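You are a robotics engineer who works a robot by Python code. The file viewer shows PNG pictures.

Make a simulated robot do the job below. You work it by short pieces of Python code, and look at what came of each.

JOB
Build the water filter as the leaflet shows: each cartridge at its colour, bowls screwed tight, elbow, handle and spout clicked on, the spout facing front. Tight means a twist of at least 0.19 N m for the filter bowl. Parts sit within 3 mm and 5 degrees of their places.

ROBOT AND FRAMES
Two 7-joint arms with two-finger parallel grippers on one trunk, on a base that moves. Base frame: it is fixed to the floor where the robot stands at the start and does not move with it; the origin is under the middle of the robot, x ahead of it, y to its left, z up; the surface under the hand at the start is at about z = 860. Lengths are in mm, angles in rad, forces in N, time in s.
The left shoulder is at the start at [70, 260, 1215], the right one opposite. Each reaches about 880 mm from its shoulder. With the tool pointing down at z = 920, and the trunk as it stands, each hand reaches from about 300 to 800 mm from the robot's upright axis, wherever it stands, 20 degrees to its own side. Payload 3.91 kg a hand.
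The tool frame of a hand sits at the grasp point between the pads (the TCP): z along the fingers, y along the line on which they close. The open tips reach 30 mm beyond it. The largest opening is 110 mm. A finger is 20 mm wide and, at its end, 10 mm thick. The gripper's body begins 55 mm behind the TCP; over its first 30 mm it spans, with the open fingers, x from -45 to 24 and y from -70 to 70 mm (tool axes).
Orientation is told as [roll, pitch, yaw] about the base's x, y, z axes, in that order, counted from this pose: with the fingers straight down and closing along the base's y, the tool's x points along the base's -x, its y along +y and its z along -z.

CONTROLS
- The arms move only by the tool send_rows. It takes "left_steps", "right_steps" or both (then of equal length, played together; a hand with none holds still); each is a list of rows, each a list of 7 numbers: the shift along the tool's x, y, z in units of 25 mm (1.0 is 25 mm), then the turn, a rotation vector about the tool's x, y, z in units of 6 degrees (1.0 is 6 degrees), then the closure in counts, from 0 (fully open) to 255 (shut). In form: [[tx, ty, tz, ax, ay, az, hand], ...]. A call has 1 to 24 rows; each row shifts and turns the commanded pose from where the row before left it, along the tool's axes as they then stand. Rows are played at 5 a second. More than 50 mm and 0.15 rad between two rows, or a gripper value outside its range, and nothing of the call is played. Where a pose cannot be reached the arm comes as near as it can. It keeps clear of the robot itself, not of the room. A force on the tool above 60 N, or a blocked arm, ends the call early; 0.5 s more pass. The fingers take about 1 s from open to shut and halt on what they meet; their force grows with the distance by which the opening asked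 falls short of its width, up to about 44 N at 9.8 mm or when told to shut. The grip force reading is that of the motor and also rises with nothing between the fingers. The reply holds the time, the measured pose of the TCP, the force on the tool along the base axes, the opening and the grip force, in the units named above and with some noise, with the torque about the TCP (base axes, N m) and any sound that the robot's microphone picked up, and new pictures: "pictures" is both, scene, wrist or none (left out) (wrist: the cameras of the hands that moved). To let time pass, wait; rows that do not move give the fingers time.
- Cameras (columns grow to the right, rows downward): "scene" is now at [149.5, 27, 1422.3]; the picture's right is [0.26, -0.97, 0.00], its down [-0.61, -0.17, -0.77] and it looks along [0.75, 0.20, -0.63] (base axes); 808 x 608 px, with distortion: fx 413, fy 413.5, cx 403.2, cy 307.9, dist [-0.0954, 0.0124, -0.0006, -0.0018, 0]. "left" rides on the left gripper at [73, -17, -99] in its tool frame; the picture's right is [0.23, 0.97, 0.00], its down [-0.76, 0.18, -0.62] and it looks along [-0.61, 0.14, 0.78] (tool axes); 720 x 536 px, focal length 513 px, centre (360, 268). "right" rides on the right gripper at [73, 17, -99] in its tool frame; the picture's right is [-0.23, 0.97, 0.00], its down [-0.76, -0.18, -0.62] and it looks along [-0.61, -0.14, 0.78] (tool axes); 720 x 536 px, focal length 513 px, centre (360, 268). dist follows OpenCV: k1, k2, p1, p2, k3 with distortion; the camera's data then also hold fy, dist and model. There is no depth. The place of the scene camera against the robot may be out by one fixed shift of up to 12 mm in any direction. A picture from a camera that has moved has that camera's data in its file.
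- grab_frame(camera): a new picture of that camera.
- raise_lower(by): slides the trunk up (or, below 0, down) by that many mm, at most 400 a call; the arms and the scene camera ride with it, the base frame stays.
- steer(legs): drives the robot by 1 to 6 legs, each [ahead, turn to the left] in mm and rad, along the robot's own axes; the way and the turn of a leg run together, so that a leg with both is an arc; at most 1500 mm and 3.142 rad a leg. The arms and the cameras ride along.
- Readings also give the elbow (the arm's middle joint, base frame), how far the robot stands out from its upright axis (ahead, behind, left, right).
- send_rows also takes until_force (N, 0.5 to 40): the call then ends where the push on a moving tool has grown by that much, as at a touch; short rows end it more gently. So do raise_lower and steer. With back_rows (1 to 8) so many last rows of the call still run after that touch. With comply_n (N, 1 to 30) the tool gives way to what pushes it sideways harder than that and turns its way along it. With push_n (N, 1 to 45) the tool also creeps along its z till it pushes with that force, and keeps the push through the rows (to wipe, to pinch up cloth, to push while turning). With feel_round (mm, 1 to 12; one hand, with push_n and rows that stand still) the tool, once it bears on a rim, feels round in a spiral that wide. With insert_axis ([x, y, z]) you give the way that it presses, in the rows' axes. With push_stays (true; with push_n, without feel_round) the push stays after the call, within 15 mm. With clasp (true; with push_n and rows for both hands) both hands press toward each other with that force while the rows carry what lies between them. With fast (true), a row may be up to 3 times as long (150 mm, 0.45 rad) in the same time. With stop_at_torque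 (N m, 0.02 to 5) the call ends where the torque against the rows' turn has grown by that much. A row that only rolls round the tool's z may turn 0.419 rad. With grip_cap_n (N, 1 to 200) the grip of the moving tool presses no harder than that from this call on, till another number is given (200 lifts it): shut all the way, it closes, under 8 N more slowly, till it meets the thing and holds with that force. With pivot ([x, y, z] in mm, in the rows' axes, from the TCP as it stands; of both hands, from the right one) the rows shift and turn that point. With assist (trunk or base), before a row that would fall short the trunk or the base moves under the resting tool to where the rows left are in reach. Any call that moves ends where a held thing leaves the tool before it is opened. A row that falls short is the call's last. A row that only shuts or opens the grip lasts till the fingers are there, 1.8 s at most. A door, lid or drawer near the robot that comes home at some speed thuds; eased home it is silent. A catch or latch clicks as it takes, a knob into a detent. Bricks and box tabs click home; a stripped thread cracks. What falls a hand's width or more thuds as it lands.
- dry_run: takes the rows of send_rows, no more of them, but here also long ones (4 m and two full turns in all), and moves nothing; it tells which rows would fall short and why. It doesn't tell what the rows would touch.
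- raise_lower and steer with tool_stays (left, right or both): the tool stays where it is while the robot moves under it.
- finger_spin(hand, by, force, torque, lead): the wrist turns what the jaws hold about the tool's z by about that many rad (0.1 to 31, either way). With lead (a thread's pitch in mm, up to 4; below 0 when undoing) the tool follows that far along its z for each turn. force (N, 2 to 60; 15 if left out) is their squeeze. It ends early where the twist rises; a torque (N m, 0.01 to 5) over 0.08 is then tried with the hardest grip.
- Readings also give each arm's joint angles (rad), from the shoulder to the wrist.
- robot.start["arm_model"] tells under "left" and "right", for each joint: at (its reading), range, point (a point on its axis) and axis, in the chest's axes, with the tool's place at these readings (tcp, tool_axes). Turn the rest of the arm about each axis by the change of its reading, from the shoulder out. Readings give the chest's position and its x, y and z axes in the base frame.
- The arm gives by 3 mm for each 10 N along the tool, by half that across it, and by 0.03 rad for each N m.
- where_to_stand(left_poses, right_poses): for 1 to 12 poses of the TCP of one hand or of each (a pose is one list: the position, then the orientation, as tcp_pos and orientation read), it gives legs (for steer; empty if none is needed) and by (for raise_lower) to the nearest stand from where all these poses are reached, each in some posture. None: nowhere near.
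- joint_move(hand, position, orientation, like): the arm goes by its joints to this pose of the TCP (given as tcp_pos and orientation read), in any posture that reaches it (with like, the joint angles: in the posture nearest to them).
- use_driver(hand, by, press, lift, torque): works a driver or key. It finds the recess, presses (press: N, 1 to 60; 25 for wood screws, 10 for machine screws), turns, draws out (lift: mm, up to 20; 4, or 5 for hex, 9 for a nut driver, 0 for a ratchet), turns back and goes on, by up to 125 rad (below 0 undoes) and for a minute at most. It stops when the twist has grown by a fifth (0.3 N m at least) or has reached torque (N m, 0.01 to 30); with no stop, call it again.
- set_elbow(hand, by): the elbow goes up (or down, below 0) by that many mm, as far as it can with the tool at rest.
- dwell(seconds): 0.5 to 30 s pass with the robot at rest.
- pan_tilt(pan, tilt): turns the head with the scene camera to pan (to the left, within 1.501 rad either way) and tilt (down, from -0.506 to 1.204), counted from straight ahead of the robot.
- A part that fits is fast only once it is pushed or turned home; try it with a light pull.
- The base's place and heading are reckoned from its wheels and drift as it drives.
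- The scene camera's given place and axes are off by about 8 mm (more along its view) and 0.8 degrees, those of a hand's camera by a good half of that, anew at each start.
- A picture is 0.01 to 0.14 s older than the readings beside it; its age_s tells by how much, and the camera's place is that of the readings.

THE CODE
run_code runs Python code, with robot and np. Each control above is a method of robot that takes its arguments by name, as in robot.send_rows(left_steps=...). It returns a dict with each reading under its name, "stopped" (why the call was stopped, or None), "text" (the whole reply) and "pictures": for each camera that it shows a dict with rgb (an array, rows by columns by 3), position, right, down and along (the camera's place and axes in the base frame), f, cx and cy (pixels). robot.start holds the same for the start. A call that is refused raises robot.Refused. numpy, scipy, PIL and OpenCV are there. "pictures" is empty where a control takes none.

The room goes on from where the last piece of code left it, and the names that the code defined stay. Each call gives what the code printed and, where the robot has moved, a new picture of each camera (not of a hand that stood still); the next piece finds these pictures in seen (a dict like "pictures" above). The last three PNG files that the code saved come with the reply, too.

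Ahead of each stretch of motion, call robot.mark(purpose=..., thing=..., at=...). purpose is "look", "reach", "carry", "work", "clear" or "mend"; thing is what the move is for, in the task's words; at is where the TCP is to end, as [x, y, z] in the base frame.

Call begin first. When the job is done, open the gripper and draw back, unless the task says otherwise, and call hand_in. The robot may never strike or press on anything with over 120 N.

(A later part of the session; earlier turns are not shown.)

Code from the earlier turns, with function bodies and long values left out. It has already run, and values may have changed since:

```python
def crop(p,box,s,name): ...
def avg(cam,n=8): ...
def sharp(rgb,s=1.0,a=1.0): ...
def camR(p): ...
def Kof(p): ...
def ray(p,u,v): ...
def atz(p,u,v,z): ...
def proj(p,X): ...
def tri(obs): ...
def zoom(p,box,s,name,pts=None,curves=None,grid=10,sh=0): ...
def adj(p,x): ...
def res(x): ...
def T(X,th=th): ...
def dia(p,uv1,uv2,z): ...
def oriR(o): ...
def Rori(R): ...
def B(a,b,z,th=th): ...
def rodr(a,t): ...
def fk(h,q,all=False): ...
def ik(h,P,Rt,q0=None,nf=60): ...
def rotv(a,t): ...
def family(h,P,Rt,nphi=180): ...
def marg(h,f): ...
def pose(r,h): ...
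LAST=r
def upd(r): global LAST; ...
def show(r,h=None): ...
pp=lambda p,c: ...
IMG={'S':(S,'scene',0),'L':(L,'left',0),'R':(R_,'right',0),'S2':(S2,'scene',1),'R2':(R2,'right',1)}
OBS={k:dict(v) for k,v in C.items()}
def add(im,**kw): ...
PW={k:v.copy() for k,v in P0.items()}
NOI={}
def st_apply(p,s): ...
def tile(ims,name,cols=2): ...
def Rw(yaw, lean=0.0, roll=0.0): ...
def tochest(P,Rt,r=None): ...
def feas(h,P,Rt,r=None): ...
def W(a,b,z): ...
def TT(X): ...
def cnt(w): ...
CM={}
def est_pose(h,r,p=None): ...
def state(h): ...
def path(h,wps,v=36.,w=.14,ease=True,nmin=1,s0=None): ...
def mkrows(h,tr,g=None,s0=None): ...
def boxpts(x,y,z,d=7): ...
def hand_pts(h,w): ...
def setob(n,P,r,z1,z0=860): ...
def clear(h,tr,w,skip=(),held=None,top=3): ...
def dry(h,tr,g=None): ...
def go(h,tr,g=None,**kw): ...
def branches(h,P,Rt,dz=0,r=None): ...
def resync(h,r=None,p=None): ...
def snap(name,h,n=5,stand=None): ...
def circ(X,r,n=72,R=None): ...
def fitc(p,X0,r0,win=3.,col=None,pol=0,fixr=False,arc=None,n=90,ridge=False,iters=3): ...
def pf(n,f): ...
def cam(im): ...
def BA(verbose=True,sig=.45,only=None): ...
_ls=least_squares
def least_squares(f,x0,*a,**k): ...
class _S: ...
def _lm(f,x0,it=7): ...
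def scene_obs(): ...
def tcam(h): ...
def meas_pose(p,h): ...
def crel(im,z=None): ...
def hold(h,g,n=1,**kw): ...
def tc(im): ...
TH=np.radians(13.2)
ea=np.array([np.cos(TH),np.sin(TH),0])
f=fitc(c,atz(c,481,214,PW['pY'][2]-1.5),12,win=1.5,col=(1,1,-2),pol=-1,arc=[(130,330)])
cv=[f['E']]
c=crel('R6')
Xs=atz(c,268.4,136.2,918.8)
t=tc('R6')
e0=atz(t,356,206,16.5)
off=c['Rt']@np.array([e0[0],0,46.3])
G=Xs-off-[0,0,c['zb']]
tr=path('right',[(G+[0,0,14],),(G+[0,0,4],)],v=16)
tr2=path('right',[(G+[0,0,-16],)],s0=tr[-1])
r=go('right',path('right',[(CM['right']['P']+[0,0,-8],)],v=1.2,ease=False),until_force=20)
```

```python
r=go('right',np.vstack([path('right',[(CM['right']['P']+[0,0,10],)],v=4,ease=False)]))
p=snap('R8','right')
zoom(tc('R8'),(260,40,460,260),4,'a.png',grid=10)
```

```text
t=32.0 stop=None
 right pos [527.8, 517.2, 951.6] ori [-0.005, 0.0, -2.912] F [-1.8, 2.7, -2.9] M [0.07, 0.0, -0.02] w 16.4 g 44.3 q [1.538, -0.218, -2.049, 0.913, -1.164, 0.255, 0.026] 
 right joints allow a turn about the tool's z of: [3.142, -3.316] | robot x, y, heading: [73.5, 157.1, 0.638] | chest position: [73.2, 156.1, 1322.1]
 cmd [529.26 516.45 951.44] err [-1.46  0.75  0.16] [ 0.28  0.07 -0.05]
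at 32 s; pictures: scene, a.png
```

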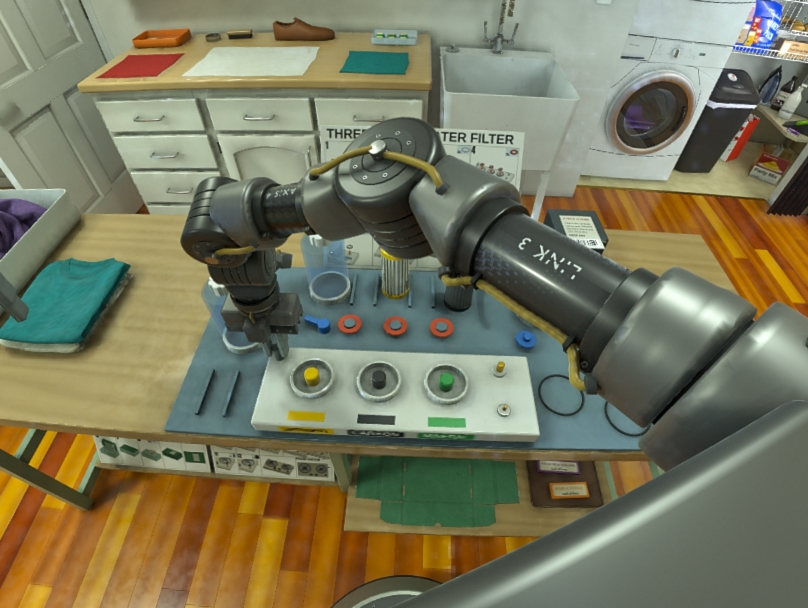

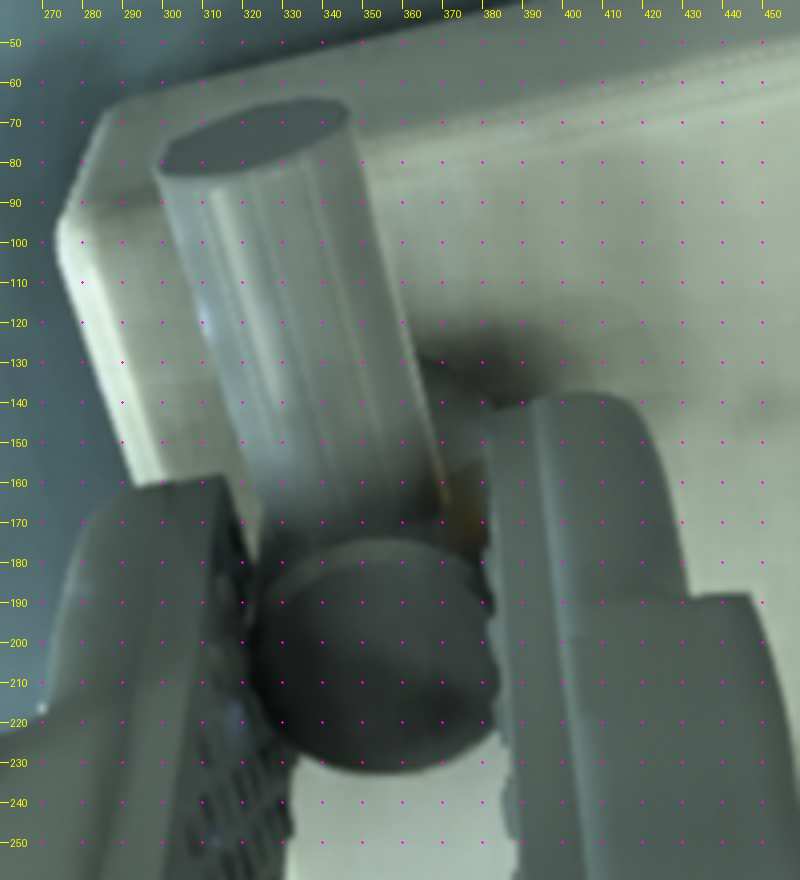

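```python
setob('elbow',PW['estub'],9,935); setob('barb',PW['estub']+20*ea,13,934)
for k in 'YKG': setob('p'+k,PW['c'+k],12,929); setob('p'+k+'c',PW['c'+k],36.5,920)
c0=CM['right']['P'].copy()
robot.mark(purpose="clear",thing="elbow",at=[float(x) for x in c0+[0,0,45]])
r=go('right',path('right',[(c0+[0,0,-1],)],ease=False),cnt(32))
BI={'right':np.array([-1.8,0.1,0.]),'left':np.zeros(3)}   # measured minus commanded
Ho=np.array([*PW['o1'][:2],955])-BI['right']
tr=path('right',[(c0+[0,0,40],),(W(610,290,1005),TH+2.9),(W(600,0,995),TH+2.1),(Ho,TH+2.0)])
g=np.interp(np.arange(len(tr)),[3,len(tr)-3],[cnt(32),cnt(98)])
print(len(tr),clear('right',tr[:5],32),clear('right',tr[5:],98),dry('right',tr))
robot.mark(purpose="reach",thing="O-ring",at=[float(PW['o1'][0]),float(PW['o1'][1]),899])
r=go('right',tr,g)
p=snap('R9','right'); snap('S9','scene')
c=crel('R9'); f=fitc(c,PW['o1']-BI['right'],39.4,win=4,ridge=1.2); pf('o1',f); print(c['zb'])
zoom(c,(200,0,520,260),4,'a.png',curves=[f['E']],grid=20); zoom(cam('S9'),(240,320,360,410),8,'b.png')
```

```text
t=33.4 stop=None
 right pos [527.9, 515.7, 951.7] ori [0.0, 0.001, -2.912] F [-0.5, -0.3, -0.5] M [0.03, 0.01, 0.01] w 32.4 g 0.1 q [1.538, -0.216, -2.051, 0.911, -1.166, 0.255, 0.026] 
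 right joints allow a turn about the tool's z of: [3.142, -3.316] | robot x, y, heading: [73.4, 157.1, 0.638] | chest position: [73.6, 154.2, 1322.6]
 cmd [529.26 516.45 950.44] err [-1.36 -0.75  1.26] [ 0.01 -0.06 -0.05]
18 [('barb', (5, 0)), ('elbow', (7, 0)), ('bowlL', (12, 0))] [('sstub', (28, 9)), ('pG', (44, 3)), ('pK', (46, 0))] every row is in reach
t=37.3 stop=None
 right pos [608.7, 19.3, 955.6] ori [0.001, -0.005, 2.237] F [-0.1, 0.2, 0.2] M [0.02, 0.03, 0.0] w 98.5 g 0.0 q [1.616, 1.21, -2.073, 2.187, -1.175, -0.243, 0.899] 
 right joints allow a turn about the tool's z of: [2.094, -3.84] | robot x, y, heading: [73.5, 157.1, 0.638] | chest position: [73.6, 154.0, 1322.5]
 cmd [610.68  20.61 955.  ] err [-1.98 -1.31  0.6 ] [0.19 0.22 0.38]
o1 [609.73  20.16 870.48] T [ 598.23 -119.61] r 39.67 uv [359.63 106.17] inl 41/90
0.6467853713782006
at 37 s; pictures: scene, right, a.png, b.png
```

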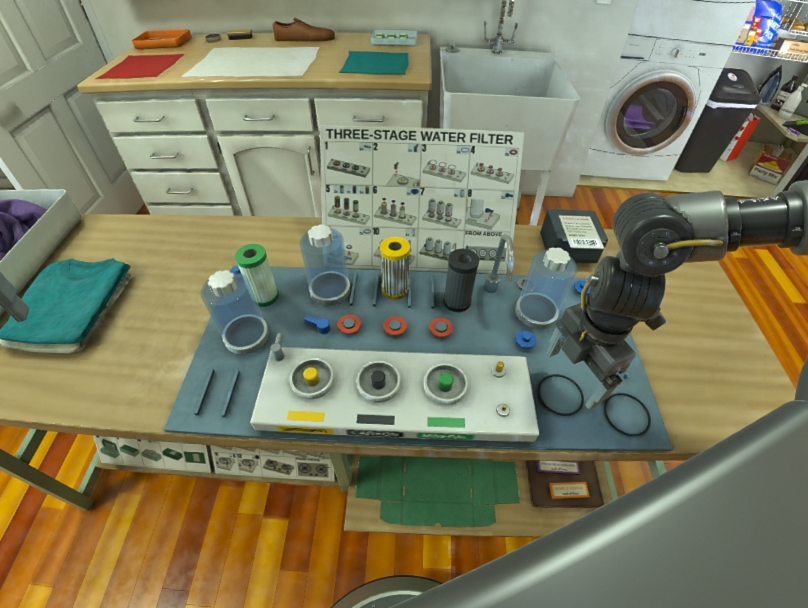

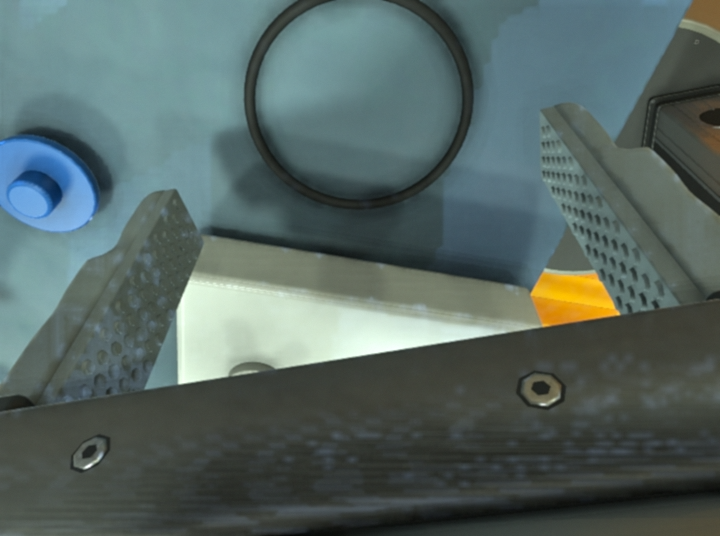

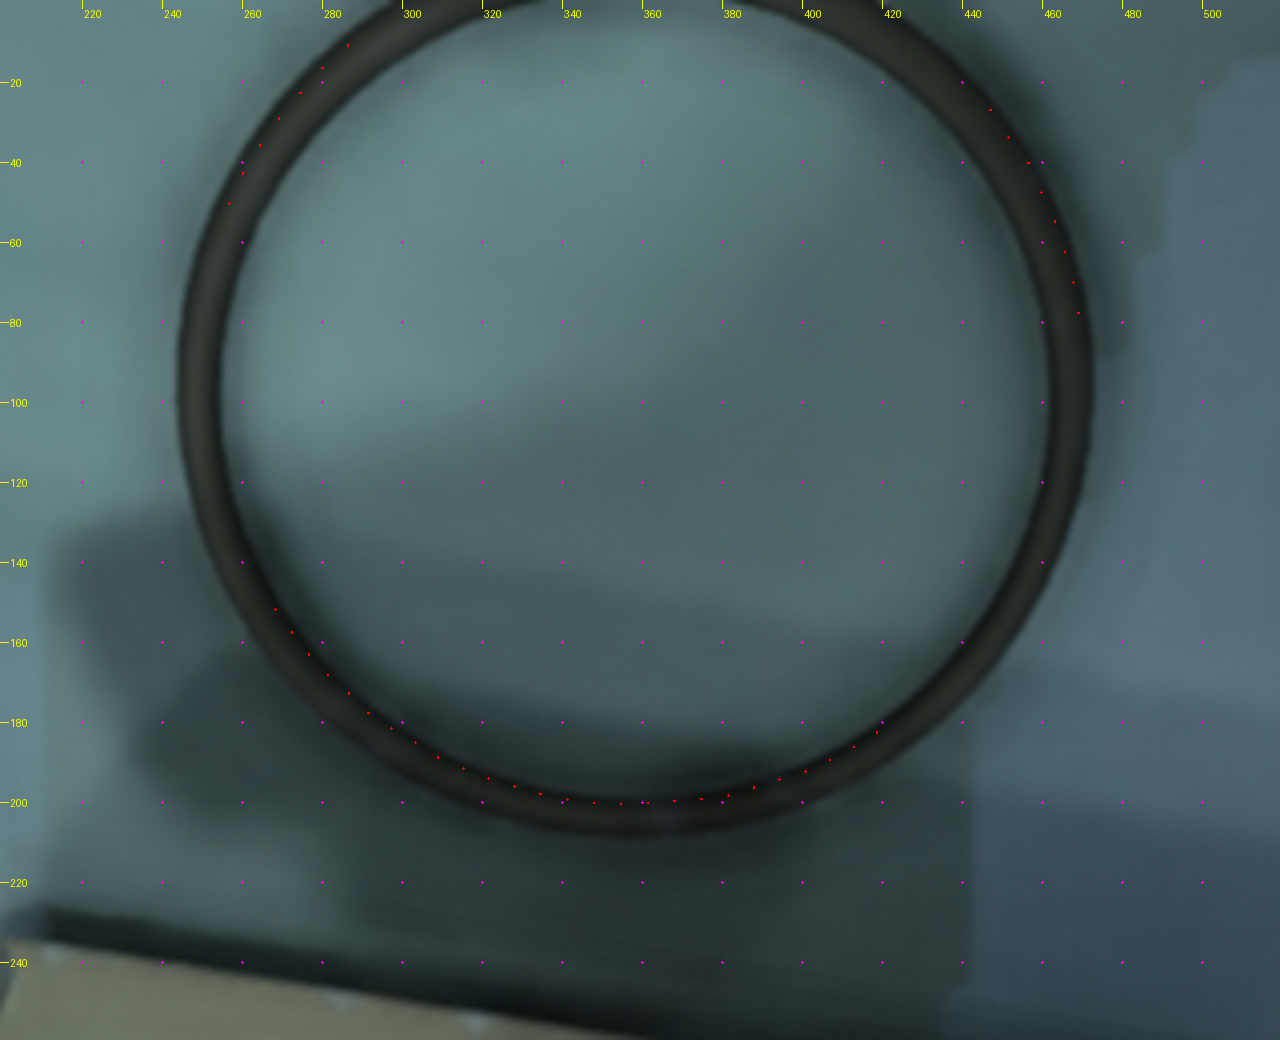

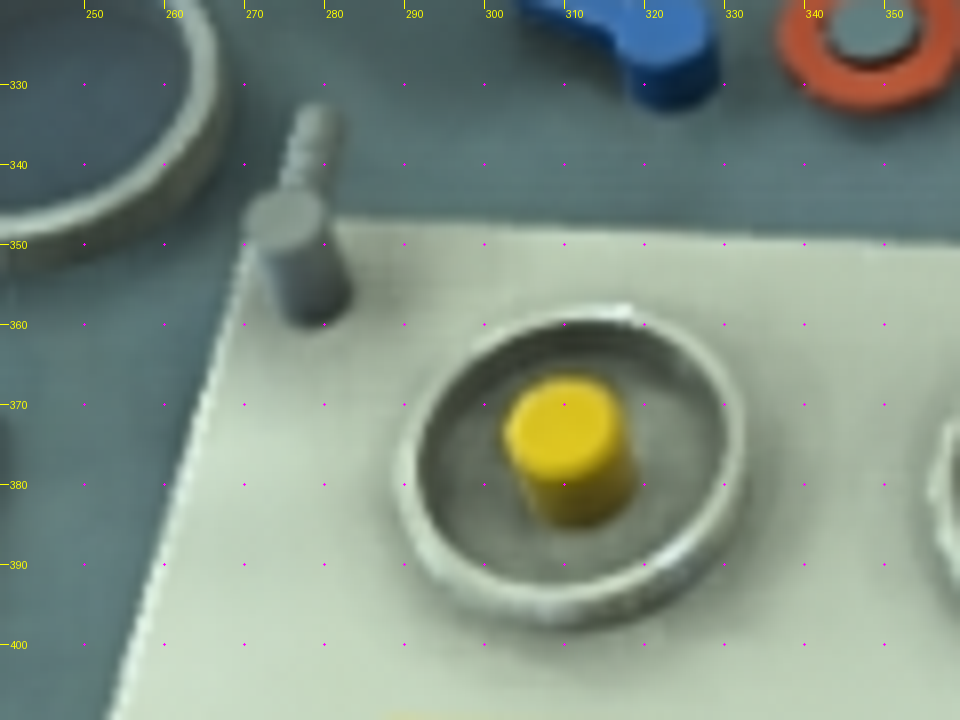

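```python
def ringfit(c,X0,arc=None,win=1.8):
    fo=fitc(c,X0,41.6,win=win,pol=1,arc=arc); fi=fitc(c,X0,37.4,win=win,pol=-1,arc=arc)
    X=(fo['X']+fi['X'])/2; print('ring',X,'ro %.2f ri %.2f'%(fo['r'],fi['r']),fo['X'][:2]-fi['X'][:2],fo['inl'],fi['inl'])
    return X,(fo['r']+fi['r'])/2,[fo['E'],fi['E']]
X,rr,cv=ringfit(c,f['X'])
G=np.array([X[0],X[1],899.0])
r=go('right',path('right',[(G+[0,0,25],),(G+[0,0,3],)],v=22),cnt(94))
r=go('right',path('right',[(G+[0,0,-4],)],v=1.4,ease=False),until_force=2)
print(r['text'].split('\n')[-3:])
```

```text
ring [609.35  22.07 870.48] ro 41.75 ri 37.44 [-0.18  0.39] 64 77
t=38.8 stop=None
 right pos [606.9, 20.3, 903.7] ori [-0.001, -0.005, 2.235] F [0.3, 0.4, 0.1] M [-0.03, -0.04, 0.04] w 94.6 g 0.0 q [1.532, 1.159, -2.159, 2.101, -1.019, -0.312, 0.833] 
 right joints allow a turn about the tool's z of: [2.094, -3.84] | robot x, y, heading: [73.5, 157.1, 0.638] | chest position: [73.1, 154.6, 1316.1]
 cmd [609.35  22.07 902.  ] err [-2.45 -1.77  1.7 ] [0.26 0.13 0.26]
t=39.8 stop=stopped in row 2 (right hand): the force on the tool changed by as much as was asked; the commanded pose now lies on the row's line, as far along as the tool got
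 right pos [607.2, 20.4, 903.7] ori [-0.001, -0.005, 2.235] F [-0.1, 0.2, 0.6] M [0.02, -0.04, -0.01] w 94.4 g 0.0 q [1.532, 1.159, -2.159, 2.101, -1.021, -0.311, 0.833] 
 right joints allow a turn about the tool's z of: [2.094, -3.84] | robot x, y, heading: [73.5, 157.1, 0.638] | chest position: [73.1, 154.5, 1316.1] | stopped in row 2 (right hand): the force on the tool changed by as much as was asked; the commanded pose now lies on the row's line, as far along as the tool got
 cmd [609.35  22.07 895.  ] err [-2.15 -1.67  8.7 ] [0.26 0.13 0.26]
['chest axes: [[0.8038, 0.5949, -0.0001], [-0.5949, 0.8038, 0.0], [0.0001, 0.0, 1.0]]', 'head pan, tilt: [-0.36, 0.85]', "stopped in row 2 (right hand): the force on the tool changed by as much as was asked; the commanded pose now lies on the row's line, as far along as the tool got"]
at 40 s; pictures: scene, right
```

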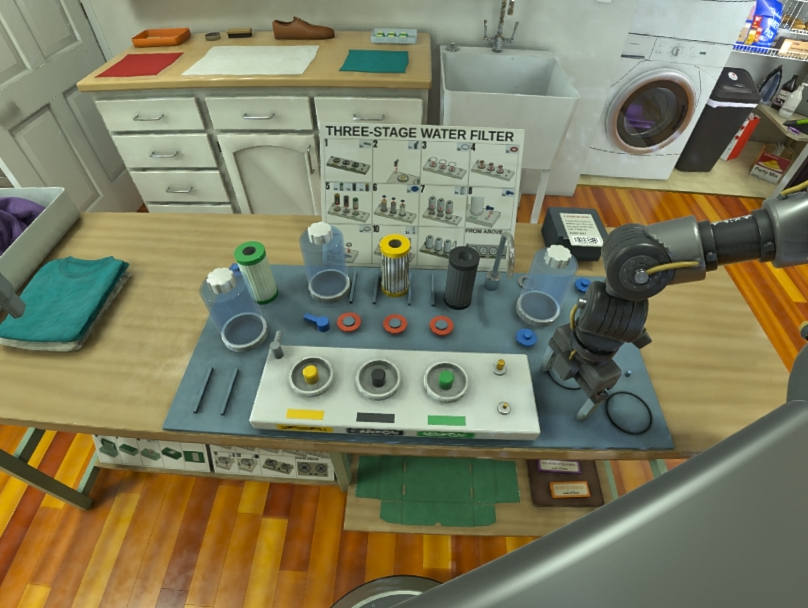

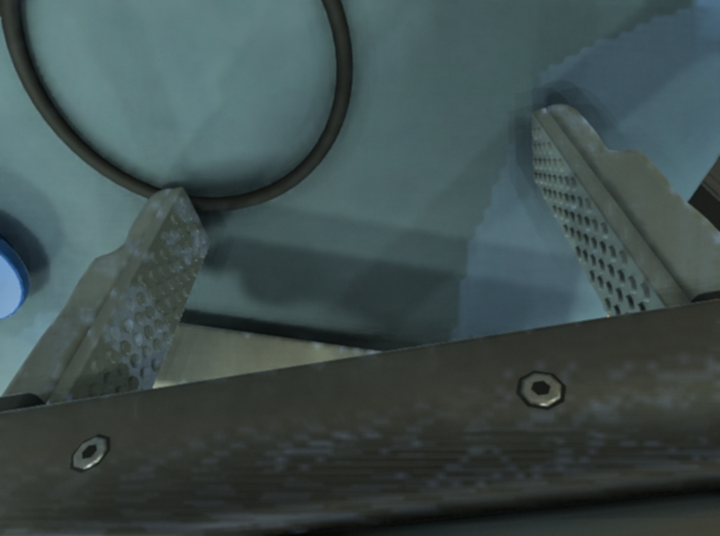

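```python
CM['right']['P'][2]=902.
p=snap('R10','right'); snap('S10','scene')
c=crel('R10',z=902.5)
pts=np.array([atz(c,*uv,870.4) for uv in [(12,10),(50,110),(130,182),(230,203),(300,175),(344,70),(335,10)]])
s=_ls(lambda x:np.hypot(pts[:,0]-x[0],pts[:,1]-x[1])-x[2],[*pts.mean(0)[:2],40]); print(s.x,s.fun)
Xn,rr,cv=ringfit(c,[*s.x[:2],870.4]); print(TT(Xn),TT(X),Xn-X)
a=cam('S9');b=cam('S10')
tile([zoom(a,(480,250,680,450),3.5,None),zoom(b,(480,250,680,450),3.5,None,curves=[proj(b,circ(Xn+BI['right'],39.5))])],'a.png')
zoom(c,(0,0,400,330),3.3,'b.png',curves=cv,grid=20)
print(LAST['text'])
```

```text
[660.14  12.21  39.16] [ 0.19 -0.2  -0.03 -0.    0.24 -0.27  0.08]
ring [660.35  12.2  870.4 ] ro 41.59 ri 36.58 [0.94 0.29] 44 37
[ 645.68 -138.92  870.4 ] [ 598.29 -117.66  870.48] [50.99 -9.87 -0.08]
clock: 39.8
left_tcp_pos: [312.2, 747.7, 1198.9]
left_orientation: [0.0, 0.002, 0.637]
left_force: [0.7, -0.4, -0.1]
left_moment: [0.01, 0.02, 0.01]
left_width: 110.1
left_grip_force: 0.0
left_joint angles: [2.224, 0.623, -2.206, 1.663, -1.306, 0.494, 2.51]
left_elbow: [71.0, 723.7, 1493.7]
right_tcp_pos: [607.2, 20.4, 903.7]
right_orientation: [-0.001, -0.005, 2.235]
right_force: [-0.1, 0.2, 0.6]
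right_moment: [0.02, -0.04, -0.01]
right_width: 94.4
right_grip_force: 0.0
right_joint angles: [1.532, 1.159, -2.159, 2.101, -1.021, -0.311, 0.833]
right_elbow: [624.1, -177.4, 1293.7]
right joints allow a turn about the tool's z of: [2.094, -3.84]
trunk travel left (down, up): [-826.0, 114.0]
robot x, y, heading: [73.5, 157.1, 0.638]
stands out: [598.0, 284.0, 544.0, 675.0]
chest position: [73.1, 154.5, 1316.1]
chest axes: [[0.8038, 0.5949, -0.0001], [-0.5949, 0.8038, 0.0], [0.0001, 0.0, 1.0]]
head pan, tilt: [-0.36, 0.85]
stopped in row 2 (right hand): the force on the tool changed by as much as was asked; the commanded pose now lies on the row's line, as far along as the tool got
at 40 s; pictures: a.png, b.png
```

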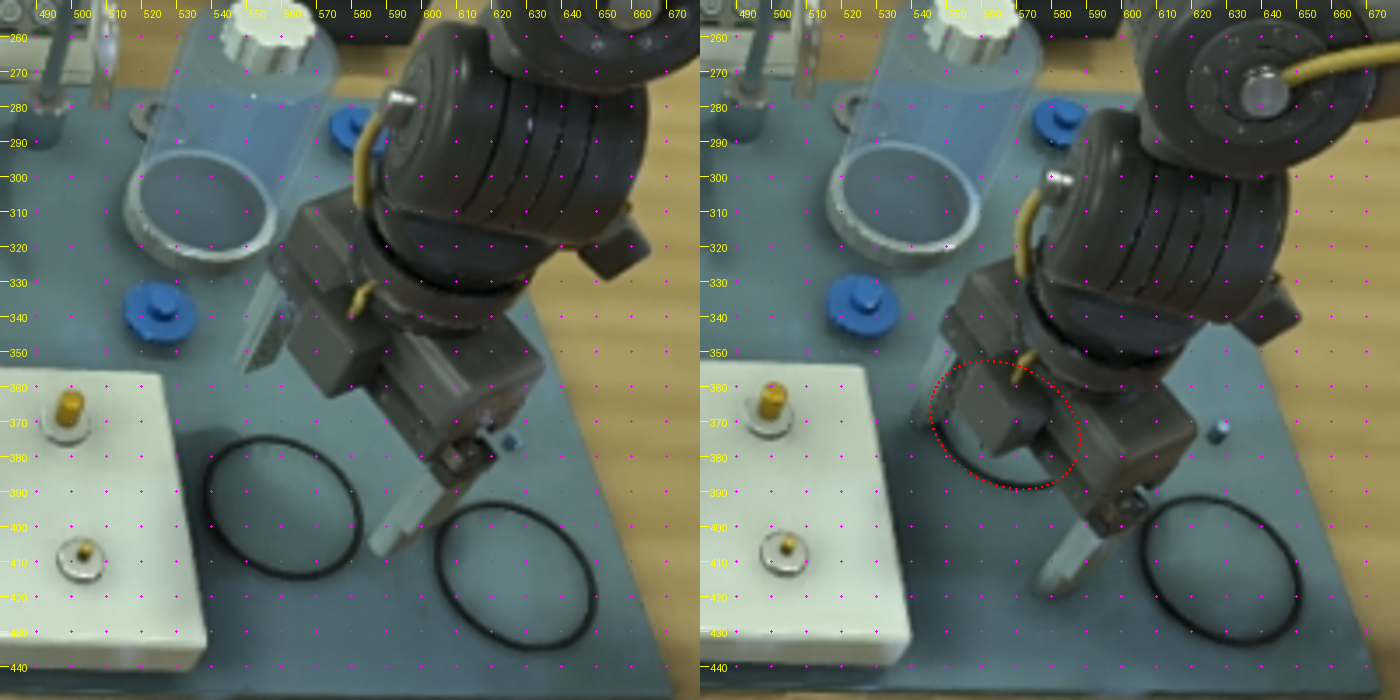

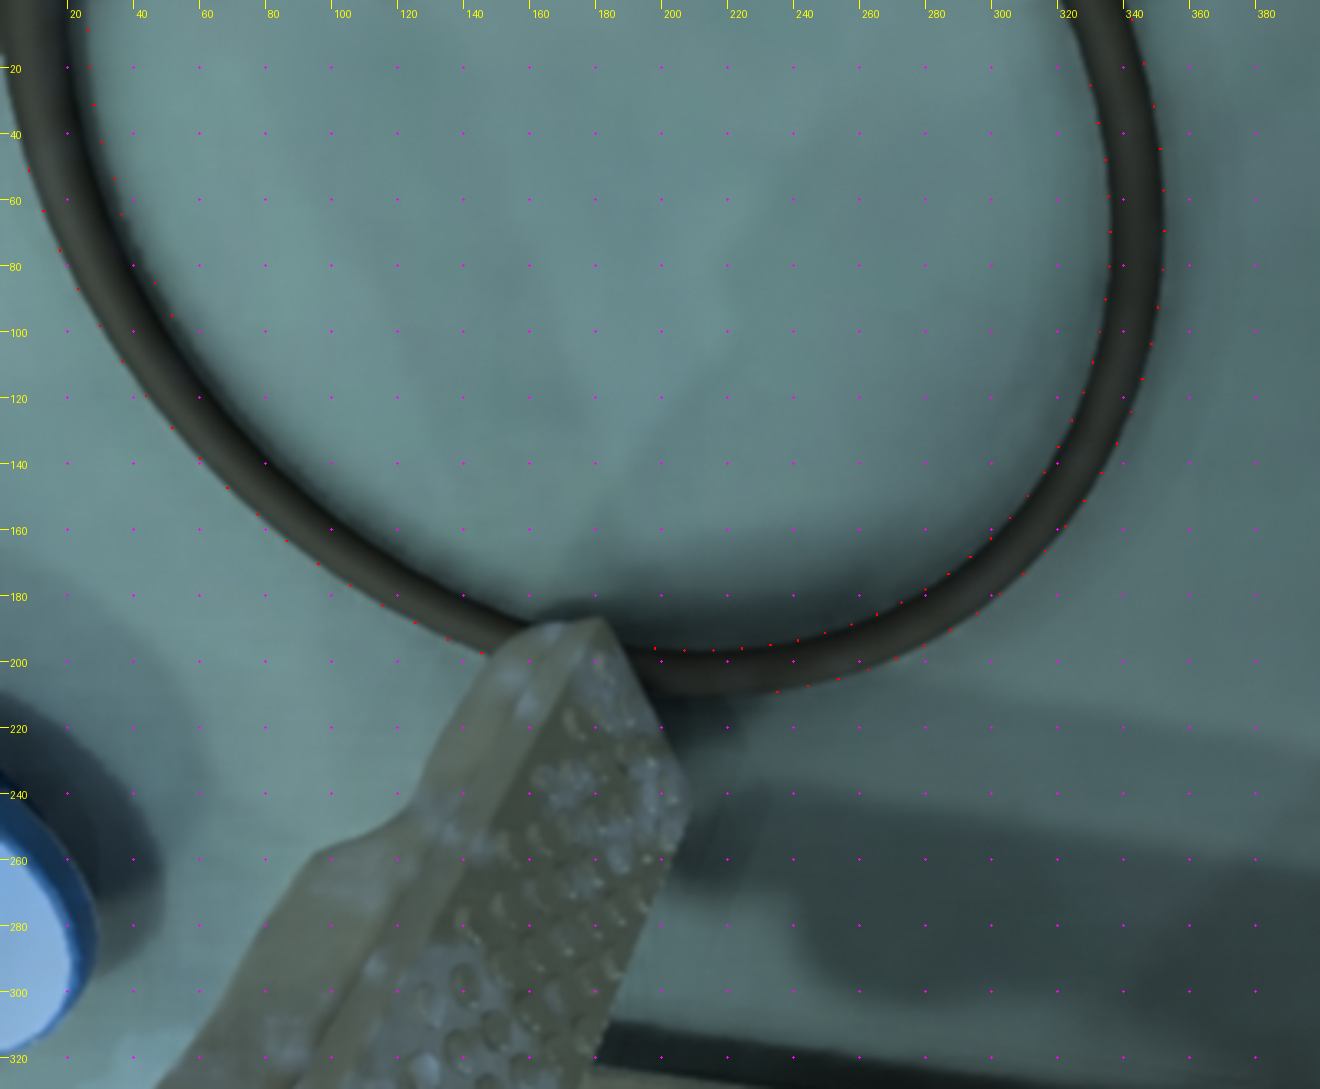

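```python
robot.mark(purpose="mend",thing="O-ring",at=[float(Xn[0]),float(Xn[1]),899])
c0=CM['right']['P'].copy(); G=np.array([Xn[0],Xn[1],912.])
tr=path('right',[(c0+[0,0,12],),((c0+G)/2+[0,0,14],),(G,)],v=18)
print(clear('right',tr,94))
r=go('right',tr)
p=snap('R11','right'); c=crel('R11'); print(c['zb'])
X,rr,cv=ringfit(c,[G[0],G[1],870.4]); zoom(c,(100,0,620,340),2.5,'a.png',curves=cv,grid=20)
```

```text
[('capA', (16, 5)), ('bowlR', (43, 5)), ('sstub', (51, 0))]
t=41.4 stop=None
 right pos [658.6, 12.1, 912.3] ori [0.001, -0.005, 2.235] F [0.0, 0.3, 0.4] M [0.0, 0.01, -0.01] w 94.3 g 0.0 q [1.552, 1.169, -2.133, 1.927, -1.021, -0.195, 0.677] 
 right joints allow a turn about the tool's z of: [2.269, -3.665] | robot x, y, heading: [73.5, 157.1, 0.638] | chest position: [73.4, 153.2, 1324.9]
 cmd [660.35  12.2  912.  ] err [-1.75 -0.1   0.3 ] [0.19 0.22 0.26]
1.11154209547567
ring [659.74  10.39 870.4 ] ro 41.86 ri 37.40 [-0.22  0.48] 83 88
at 41 s; pictures: scene, right, a.png
```

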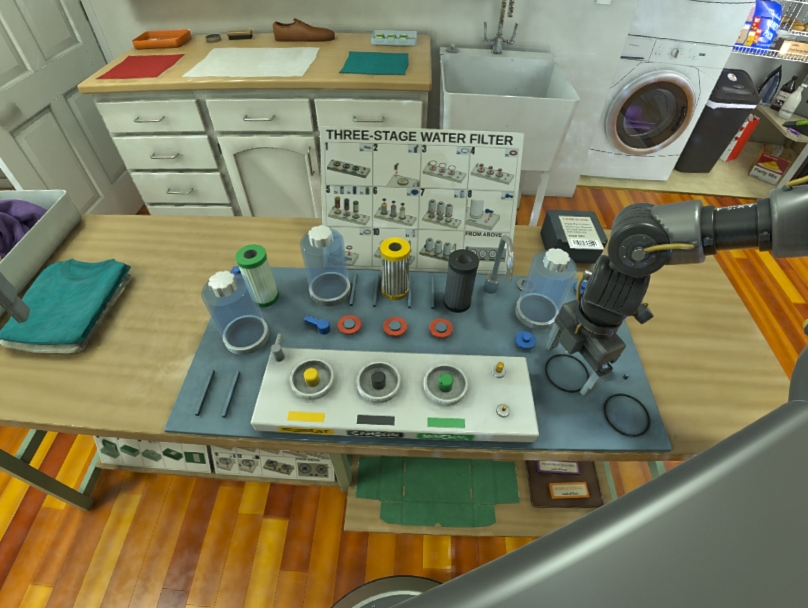

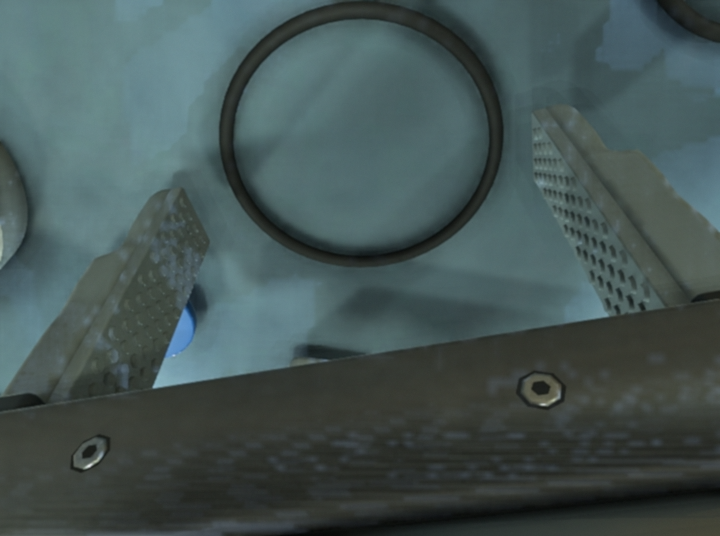

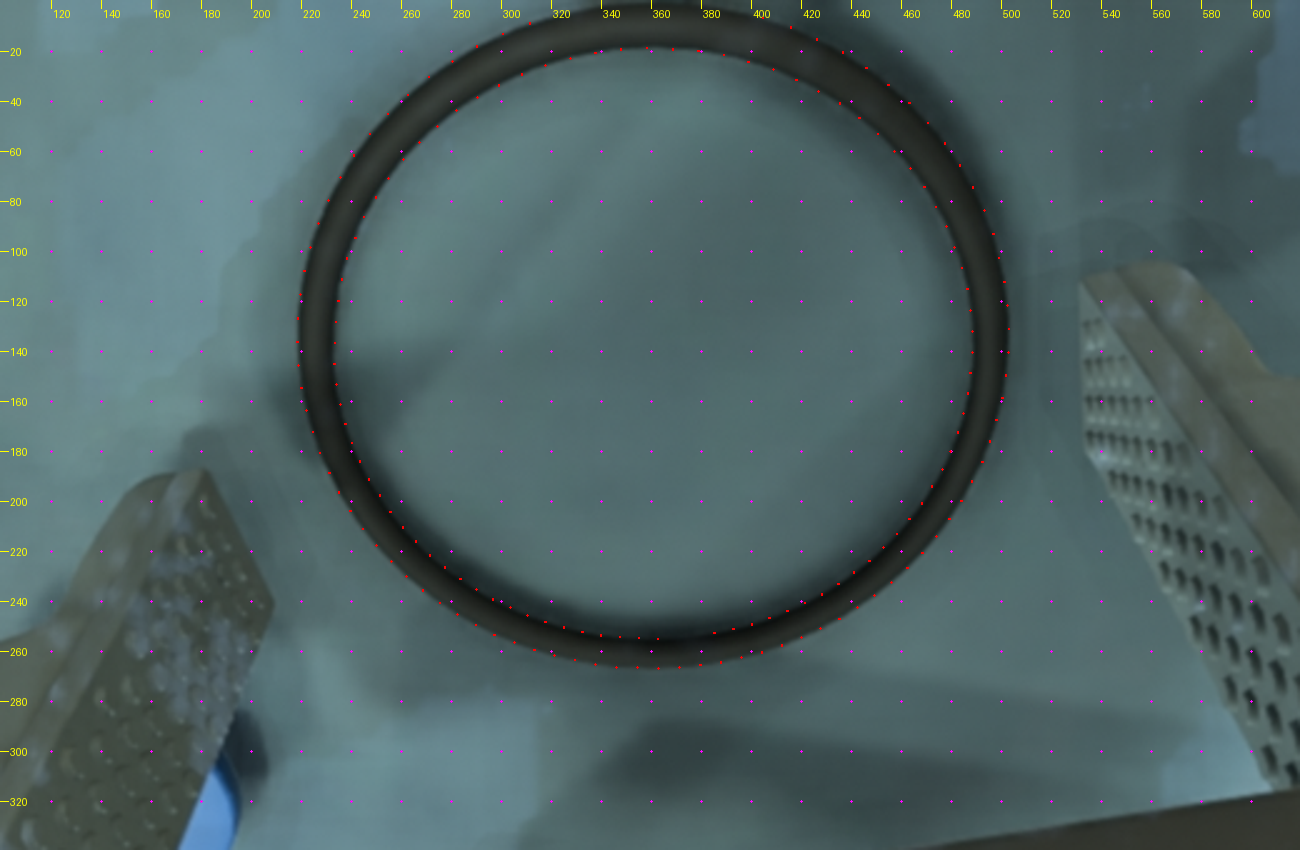

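```python
robot.mark(purpose="reach",thing="O-ring",at=[float(X[0]),float(X[1]),899])
G=np.array([X[0],X[1],902.])
tr=np.vstack([path('right',[(G,)],v=5,ease=False),path('right',[(G+[0,0,-7],)],v=1.4,ease=False,s0=np.array([*G,CM['right']['yaw'],0]))])
r=go('right',tr,cnt(91),until_force=2)
p=snap('R12','right'); c=crel('R12'); print(c['tcp'],meas_pose(p,'right')[0])
Xr,rr,cv=ringfit(tc('R12'),[0,0,28],win=2.5); print(rr)
```

```text
t=43.4 stop=stopped in row 8 (right hand): the force on the tool changed by as much as was asked; the commanded pose now lies on the row's line, as far along as the tool got
 right pos [659.6, 9.3, 899.4] ori [-0.001, -0.005, 2.235] F [0.5, 0.1, 0.0] M [0.0, -0.03, -0.03] w 91.4 g 0.1 q [1.511, 1.162, -2.136, 1.902, -0.983, -0.209, 0.656] 
 right joints allow a turn about the tool's z of: [2.269, -3.665] | robot x, y, heading: [73.5, 157.1, 0.638] | chest position: [73.3, 153.0, 1324.9] | stopped in row 8 (right hand): the force on the tool changed by as much as was asked; the commanded pose now lies on the row's line, as far along as the tool got
 cmd [659.74  10.39 895.  ] err [-0.14 -1.09  4.4 ] [0.26 0.13 0.26]
[659.74  10.39 899.58] [659.02   8.95 899.58]
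ring [-0.23 -0.03 28.  ] ro 41.66 ri 37.13 [-0.59 -0.14] 89 88
39.39613655219193
at 43 s; pictures: scene, right
```

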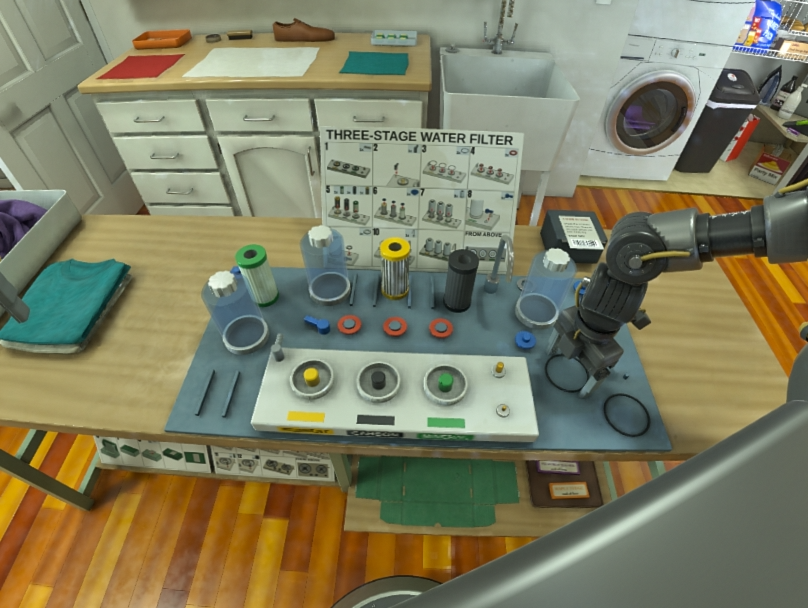

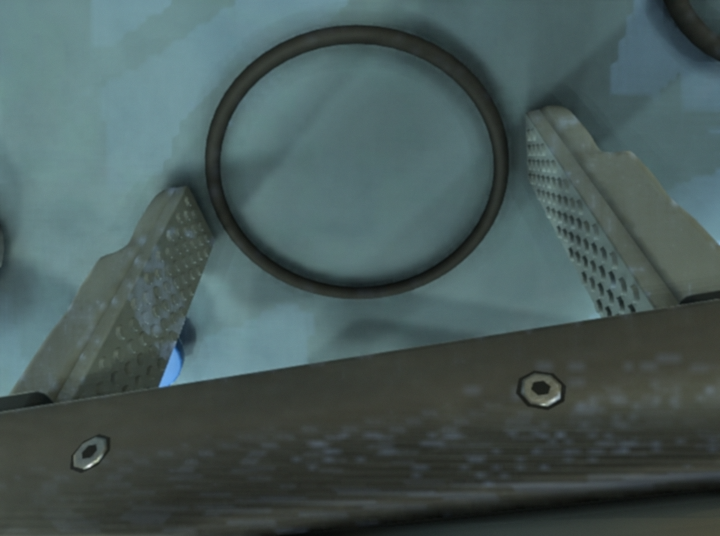

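```python
CM['right']['P'][2]=899.0
r=hold('right',255,grip_cap_n=15)
p=snap('R13','right'); Xr,rr,cv=ringfit(tc('R13'),[0,0,28],win=2.5); print(rr)
```

```text
t=44.6 stop=None
 right pos [659.1, 10.2, 899.3] ori [-0.001, -0.005, 2.235] F [-0.4, 0.1, -0.4] M [0.01, -0.07, 0.01] w 81.1 g 12.4 q [1.511, 1.164, -2.135, 1.902, -0.983, -0.209, 0.656] 
 right joints allow a turn about the tool's z of: [2.269, -3.665] | robot x, y, heading: [73.5, 157.1, 0.638] | chest position: [73.3, 153.1, 1324.9]
 cmd [659.74  10.39 899.  ] err [-0.64 -0.19  0.3 ] [0.26 0.13 0.26]
ring [-0.48 -0.02 28.  ] ro 41.68 ri 37.13 [-0.59 -0.14] 79 86
39.40537237680656
at 45 s; pictures: scene, right
```

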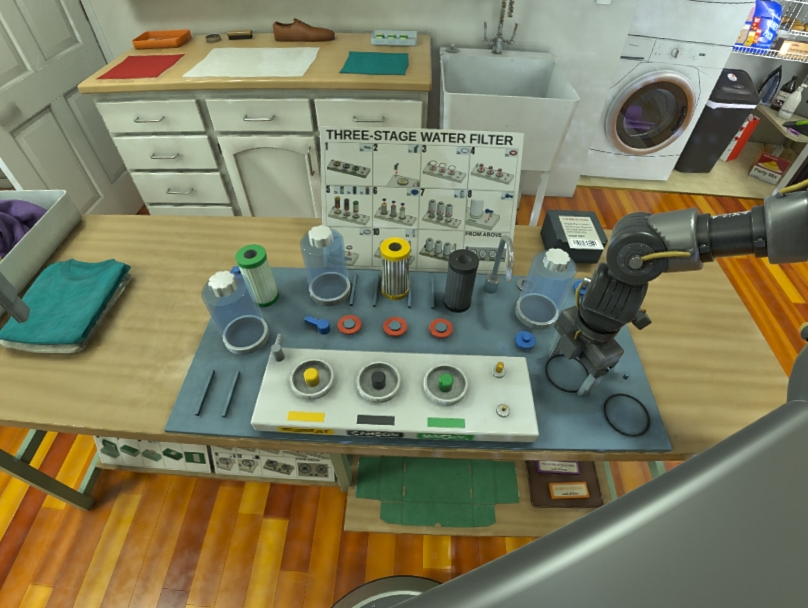

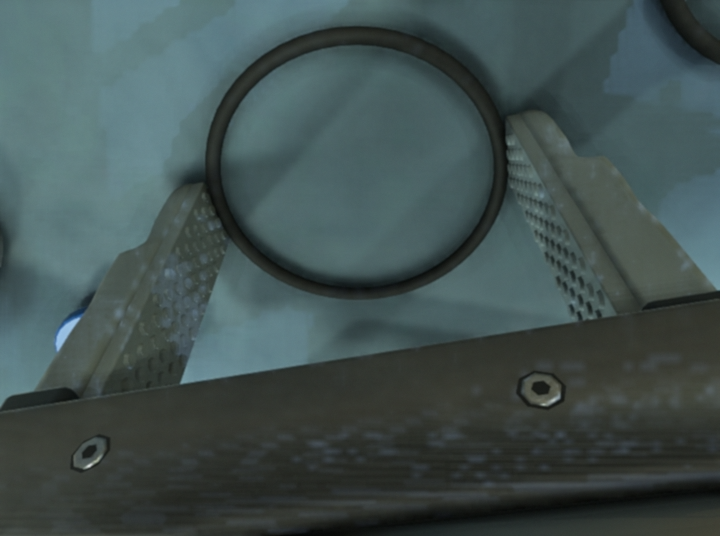

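```python
def carry_ring(k):
    c0=CM['right']['P'].copy(); Hv=np.array([*PW['c'+k][:2],966])-BI['right']
    robot.mark(purpose="carry",thing="O-ring",at=[float(Hv[0]),float(Hv[1]),935])
    t0=TT(c0); u=(Hv-c0); u[2]=0; L=np.linalg.norm(u); u/=L
    wps=[(c0+[0,0,40]+8*u,),(np.array([*(c0+u*min(90,L*.35))[:2],985]),),(np.array([*(Hv-u*45)[:2],980]),),(Hv,TH+2.0)]
    tr=path('right',wps)
    held=circ([0,0,30],42); print(len(tr),clear('right',tr,82,held=held),dry('right',tr))
    return tr
BI['right']=np.array([-1.6,-.3,0.5])
tr=carry_ring('Y'); r=go('right',tr)
p=snap('R14','right'); c=crel('R14'); print(c['zb'])
Xr,rr,cv=ringfit(tc('R14'),[0,0,28],win=1.5); print(rr)
g=fitc(c,np.array([*CM['right']['P'][:2],920.]),32.3,win=2,pol=1); pf('cY',g)
zoom(c,(150,0,570,320),3.2,'a.png',curves=cv+[g['E']],grid=20)
```

```text
16 [('pYc', (16, 15)), ('pY', (19, 13)), ('pK', (22, 12))] every row is in reach
t=48.3 stop=None
 right pos [500.6, 439.7, 965.6] ori [0.001, -0.004, 2.235] F [-0.1, 0.6, 0.8] M [0.0, 0.01, 0.0] w 81.1 g 12.6 q [1.567, 0.019, -1.915, 1.452, -1.225, 0.037, 1.415] 
 right joints allow a turn about the tool's z of: [1.571, -4.712] | robot x, y, heading: [73.4, 157.1, 0.638] | chest position: [72.8, 155.5, 1322.3]
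 cmd [502.47 440.93 965.5 ] err [-1.87 -1.23  0.1 ] [0.15 0.19 0.26]
0.7063492790117607
ring [-0.53 -0.05 28.  ] ro 41.58 ri 37.25 [-0.46 -0.15] 82 88
39.41483199430904
cY [502.32 442.85 920.  ] T [590.17 316.44] r 32.29 uv [354.4  160.23] inl 85/90
at 48 s; pictures: scene, right, a.png
```

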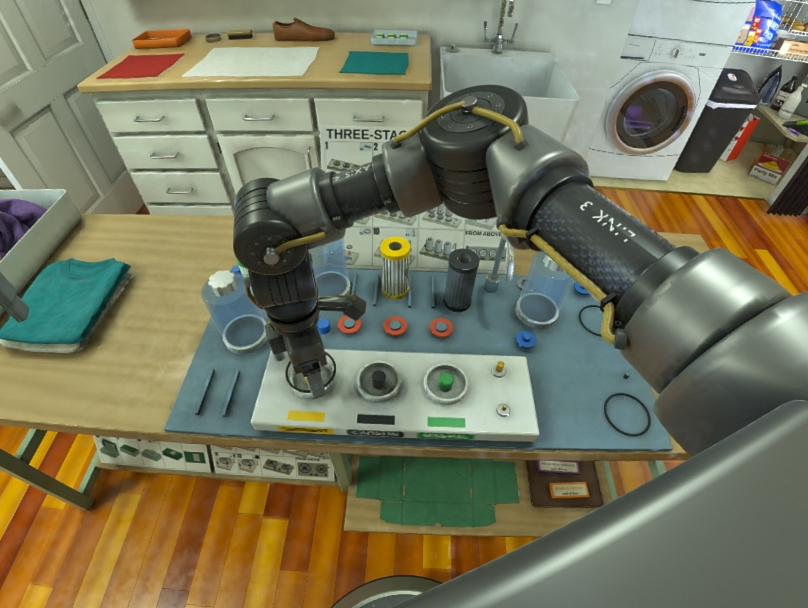

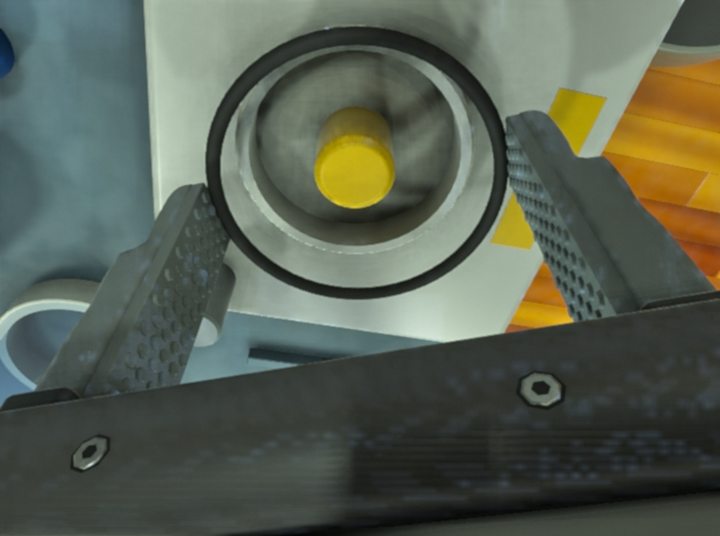

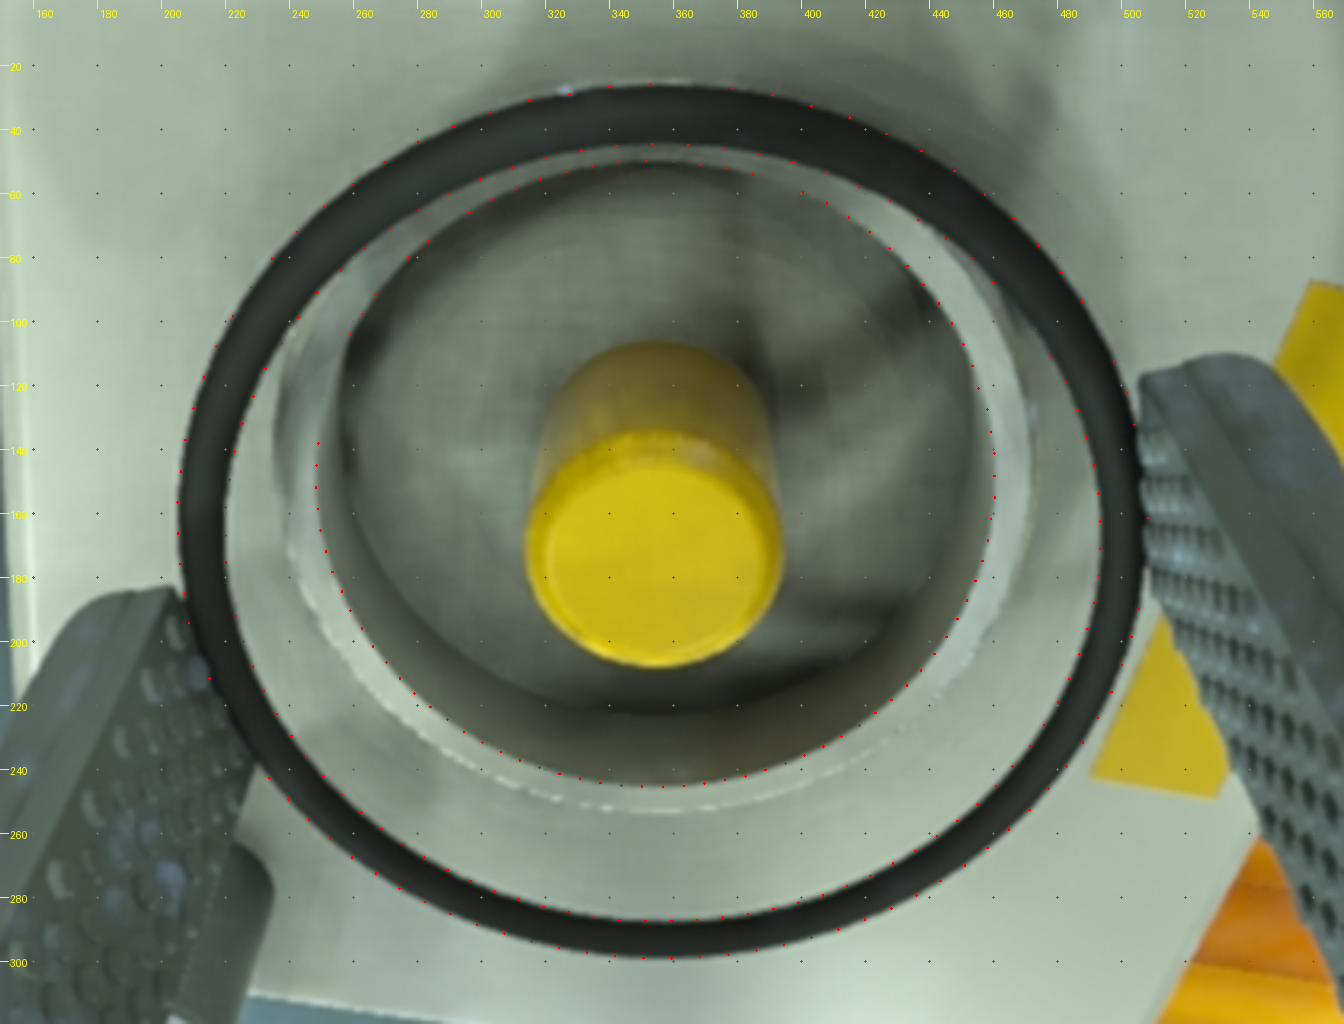

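```python
def fixz(h,im=None):
    P,Rt=est_pose(h,LAST,IMG[im][0] if im else None); CM[h]['P'][2]=P[2]-BI[h][2]; print('z now',CM[h]['P'][2])
def place_ring(c,g,Xr):
    off=c['Rt']@np.array([Xr[0],Xr[1],28]); G=np.array([*(g['X']-off)[:2],934.8-BI['right'][2]]); s=state('right')
    print(G-CM['right']['P'])
    tr=np.array([[*G[:2],s[2]-4,*s[3:]]]); tr=np.vstack([tr,path('right',[(G,)],v=5,ease=False,s0=tr[-1])])
    r=go('right',tr,until_force=3)
    if r['stopped']: fixz('right')
    return r
r=place_ring(c,g,Xr)
p=snap('R15','right'); Xr2,rr,cv=ringfit(tc('R15'),[0,0,28],win=1.5); print(rr)
g2=fitc(tc('R15'),[0,0,14.8],32.3,win=2,pol=1); print(g2['X'],g2['r'])
```

```text
[  0.21   1.41 -31.2 ]
t=50.1 stop=None
 right pos [501.8, 442.9, 934.0] ori [0.001, -0.005, 2.235] F [-0.4, -1.0, 0.3] M [-0.04, 0.06, 0.01] w 81.1 g 12.2 q [1.51, 0.002, -1.944, 1.389, -1.189, 0.007, 1.375] 
 right joints allow a turn about the tool's z of: [1.745, -4.712] | robot x, y, heading: [73.5, 157.1, 0.638] | chest position: [73.1, 155.3, 1322.8]
 cmd [502.68 442.35 934.3 ] err [-0.88  0.55 -0.3 ] [0.19 0.22 0.26]
ring [-0.8  -0.06 28.  ] ro 41.53 ri 37.73 [0.3  0.09] 50 31
39.6293456597339
[ 0.31  1.25 14.8 ] 31.99763667299293
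at 50 s; pictures: scene, right
```

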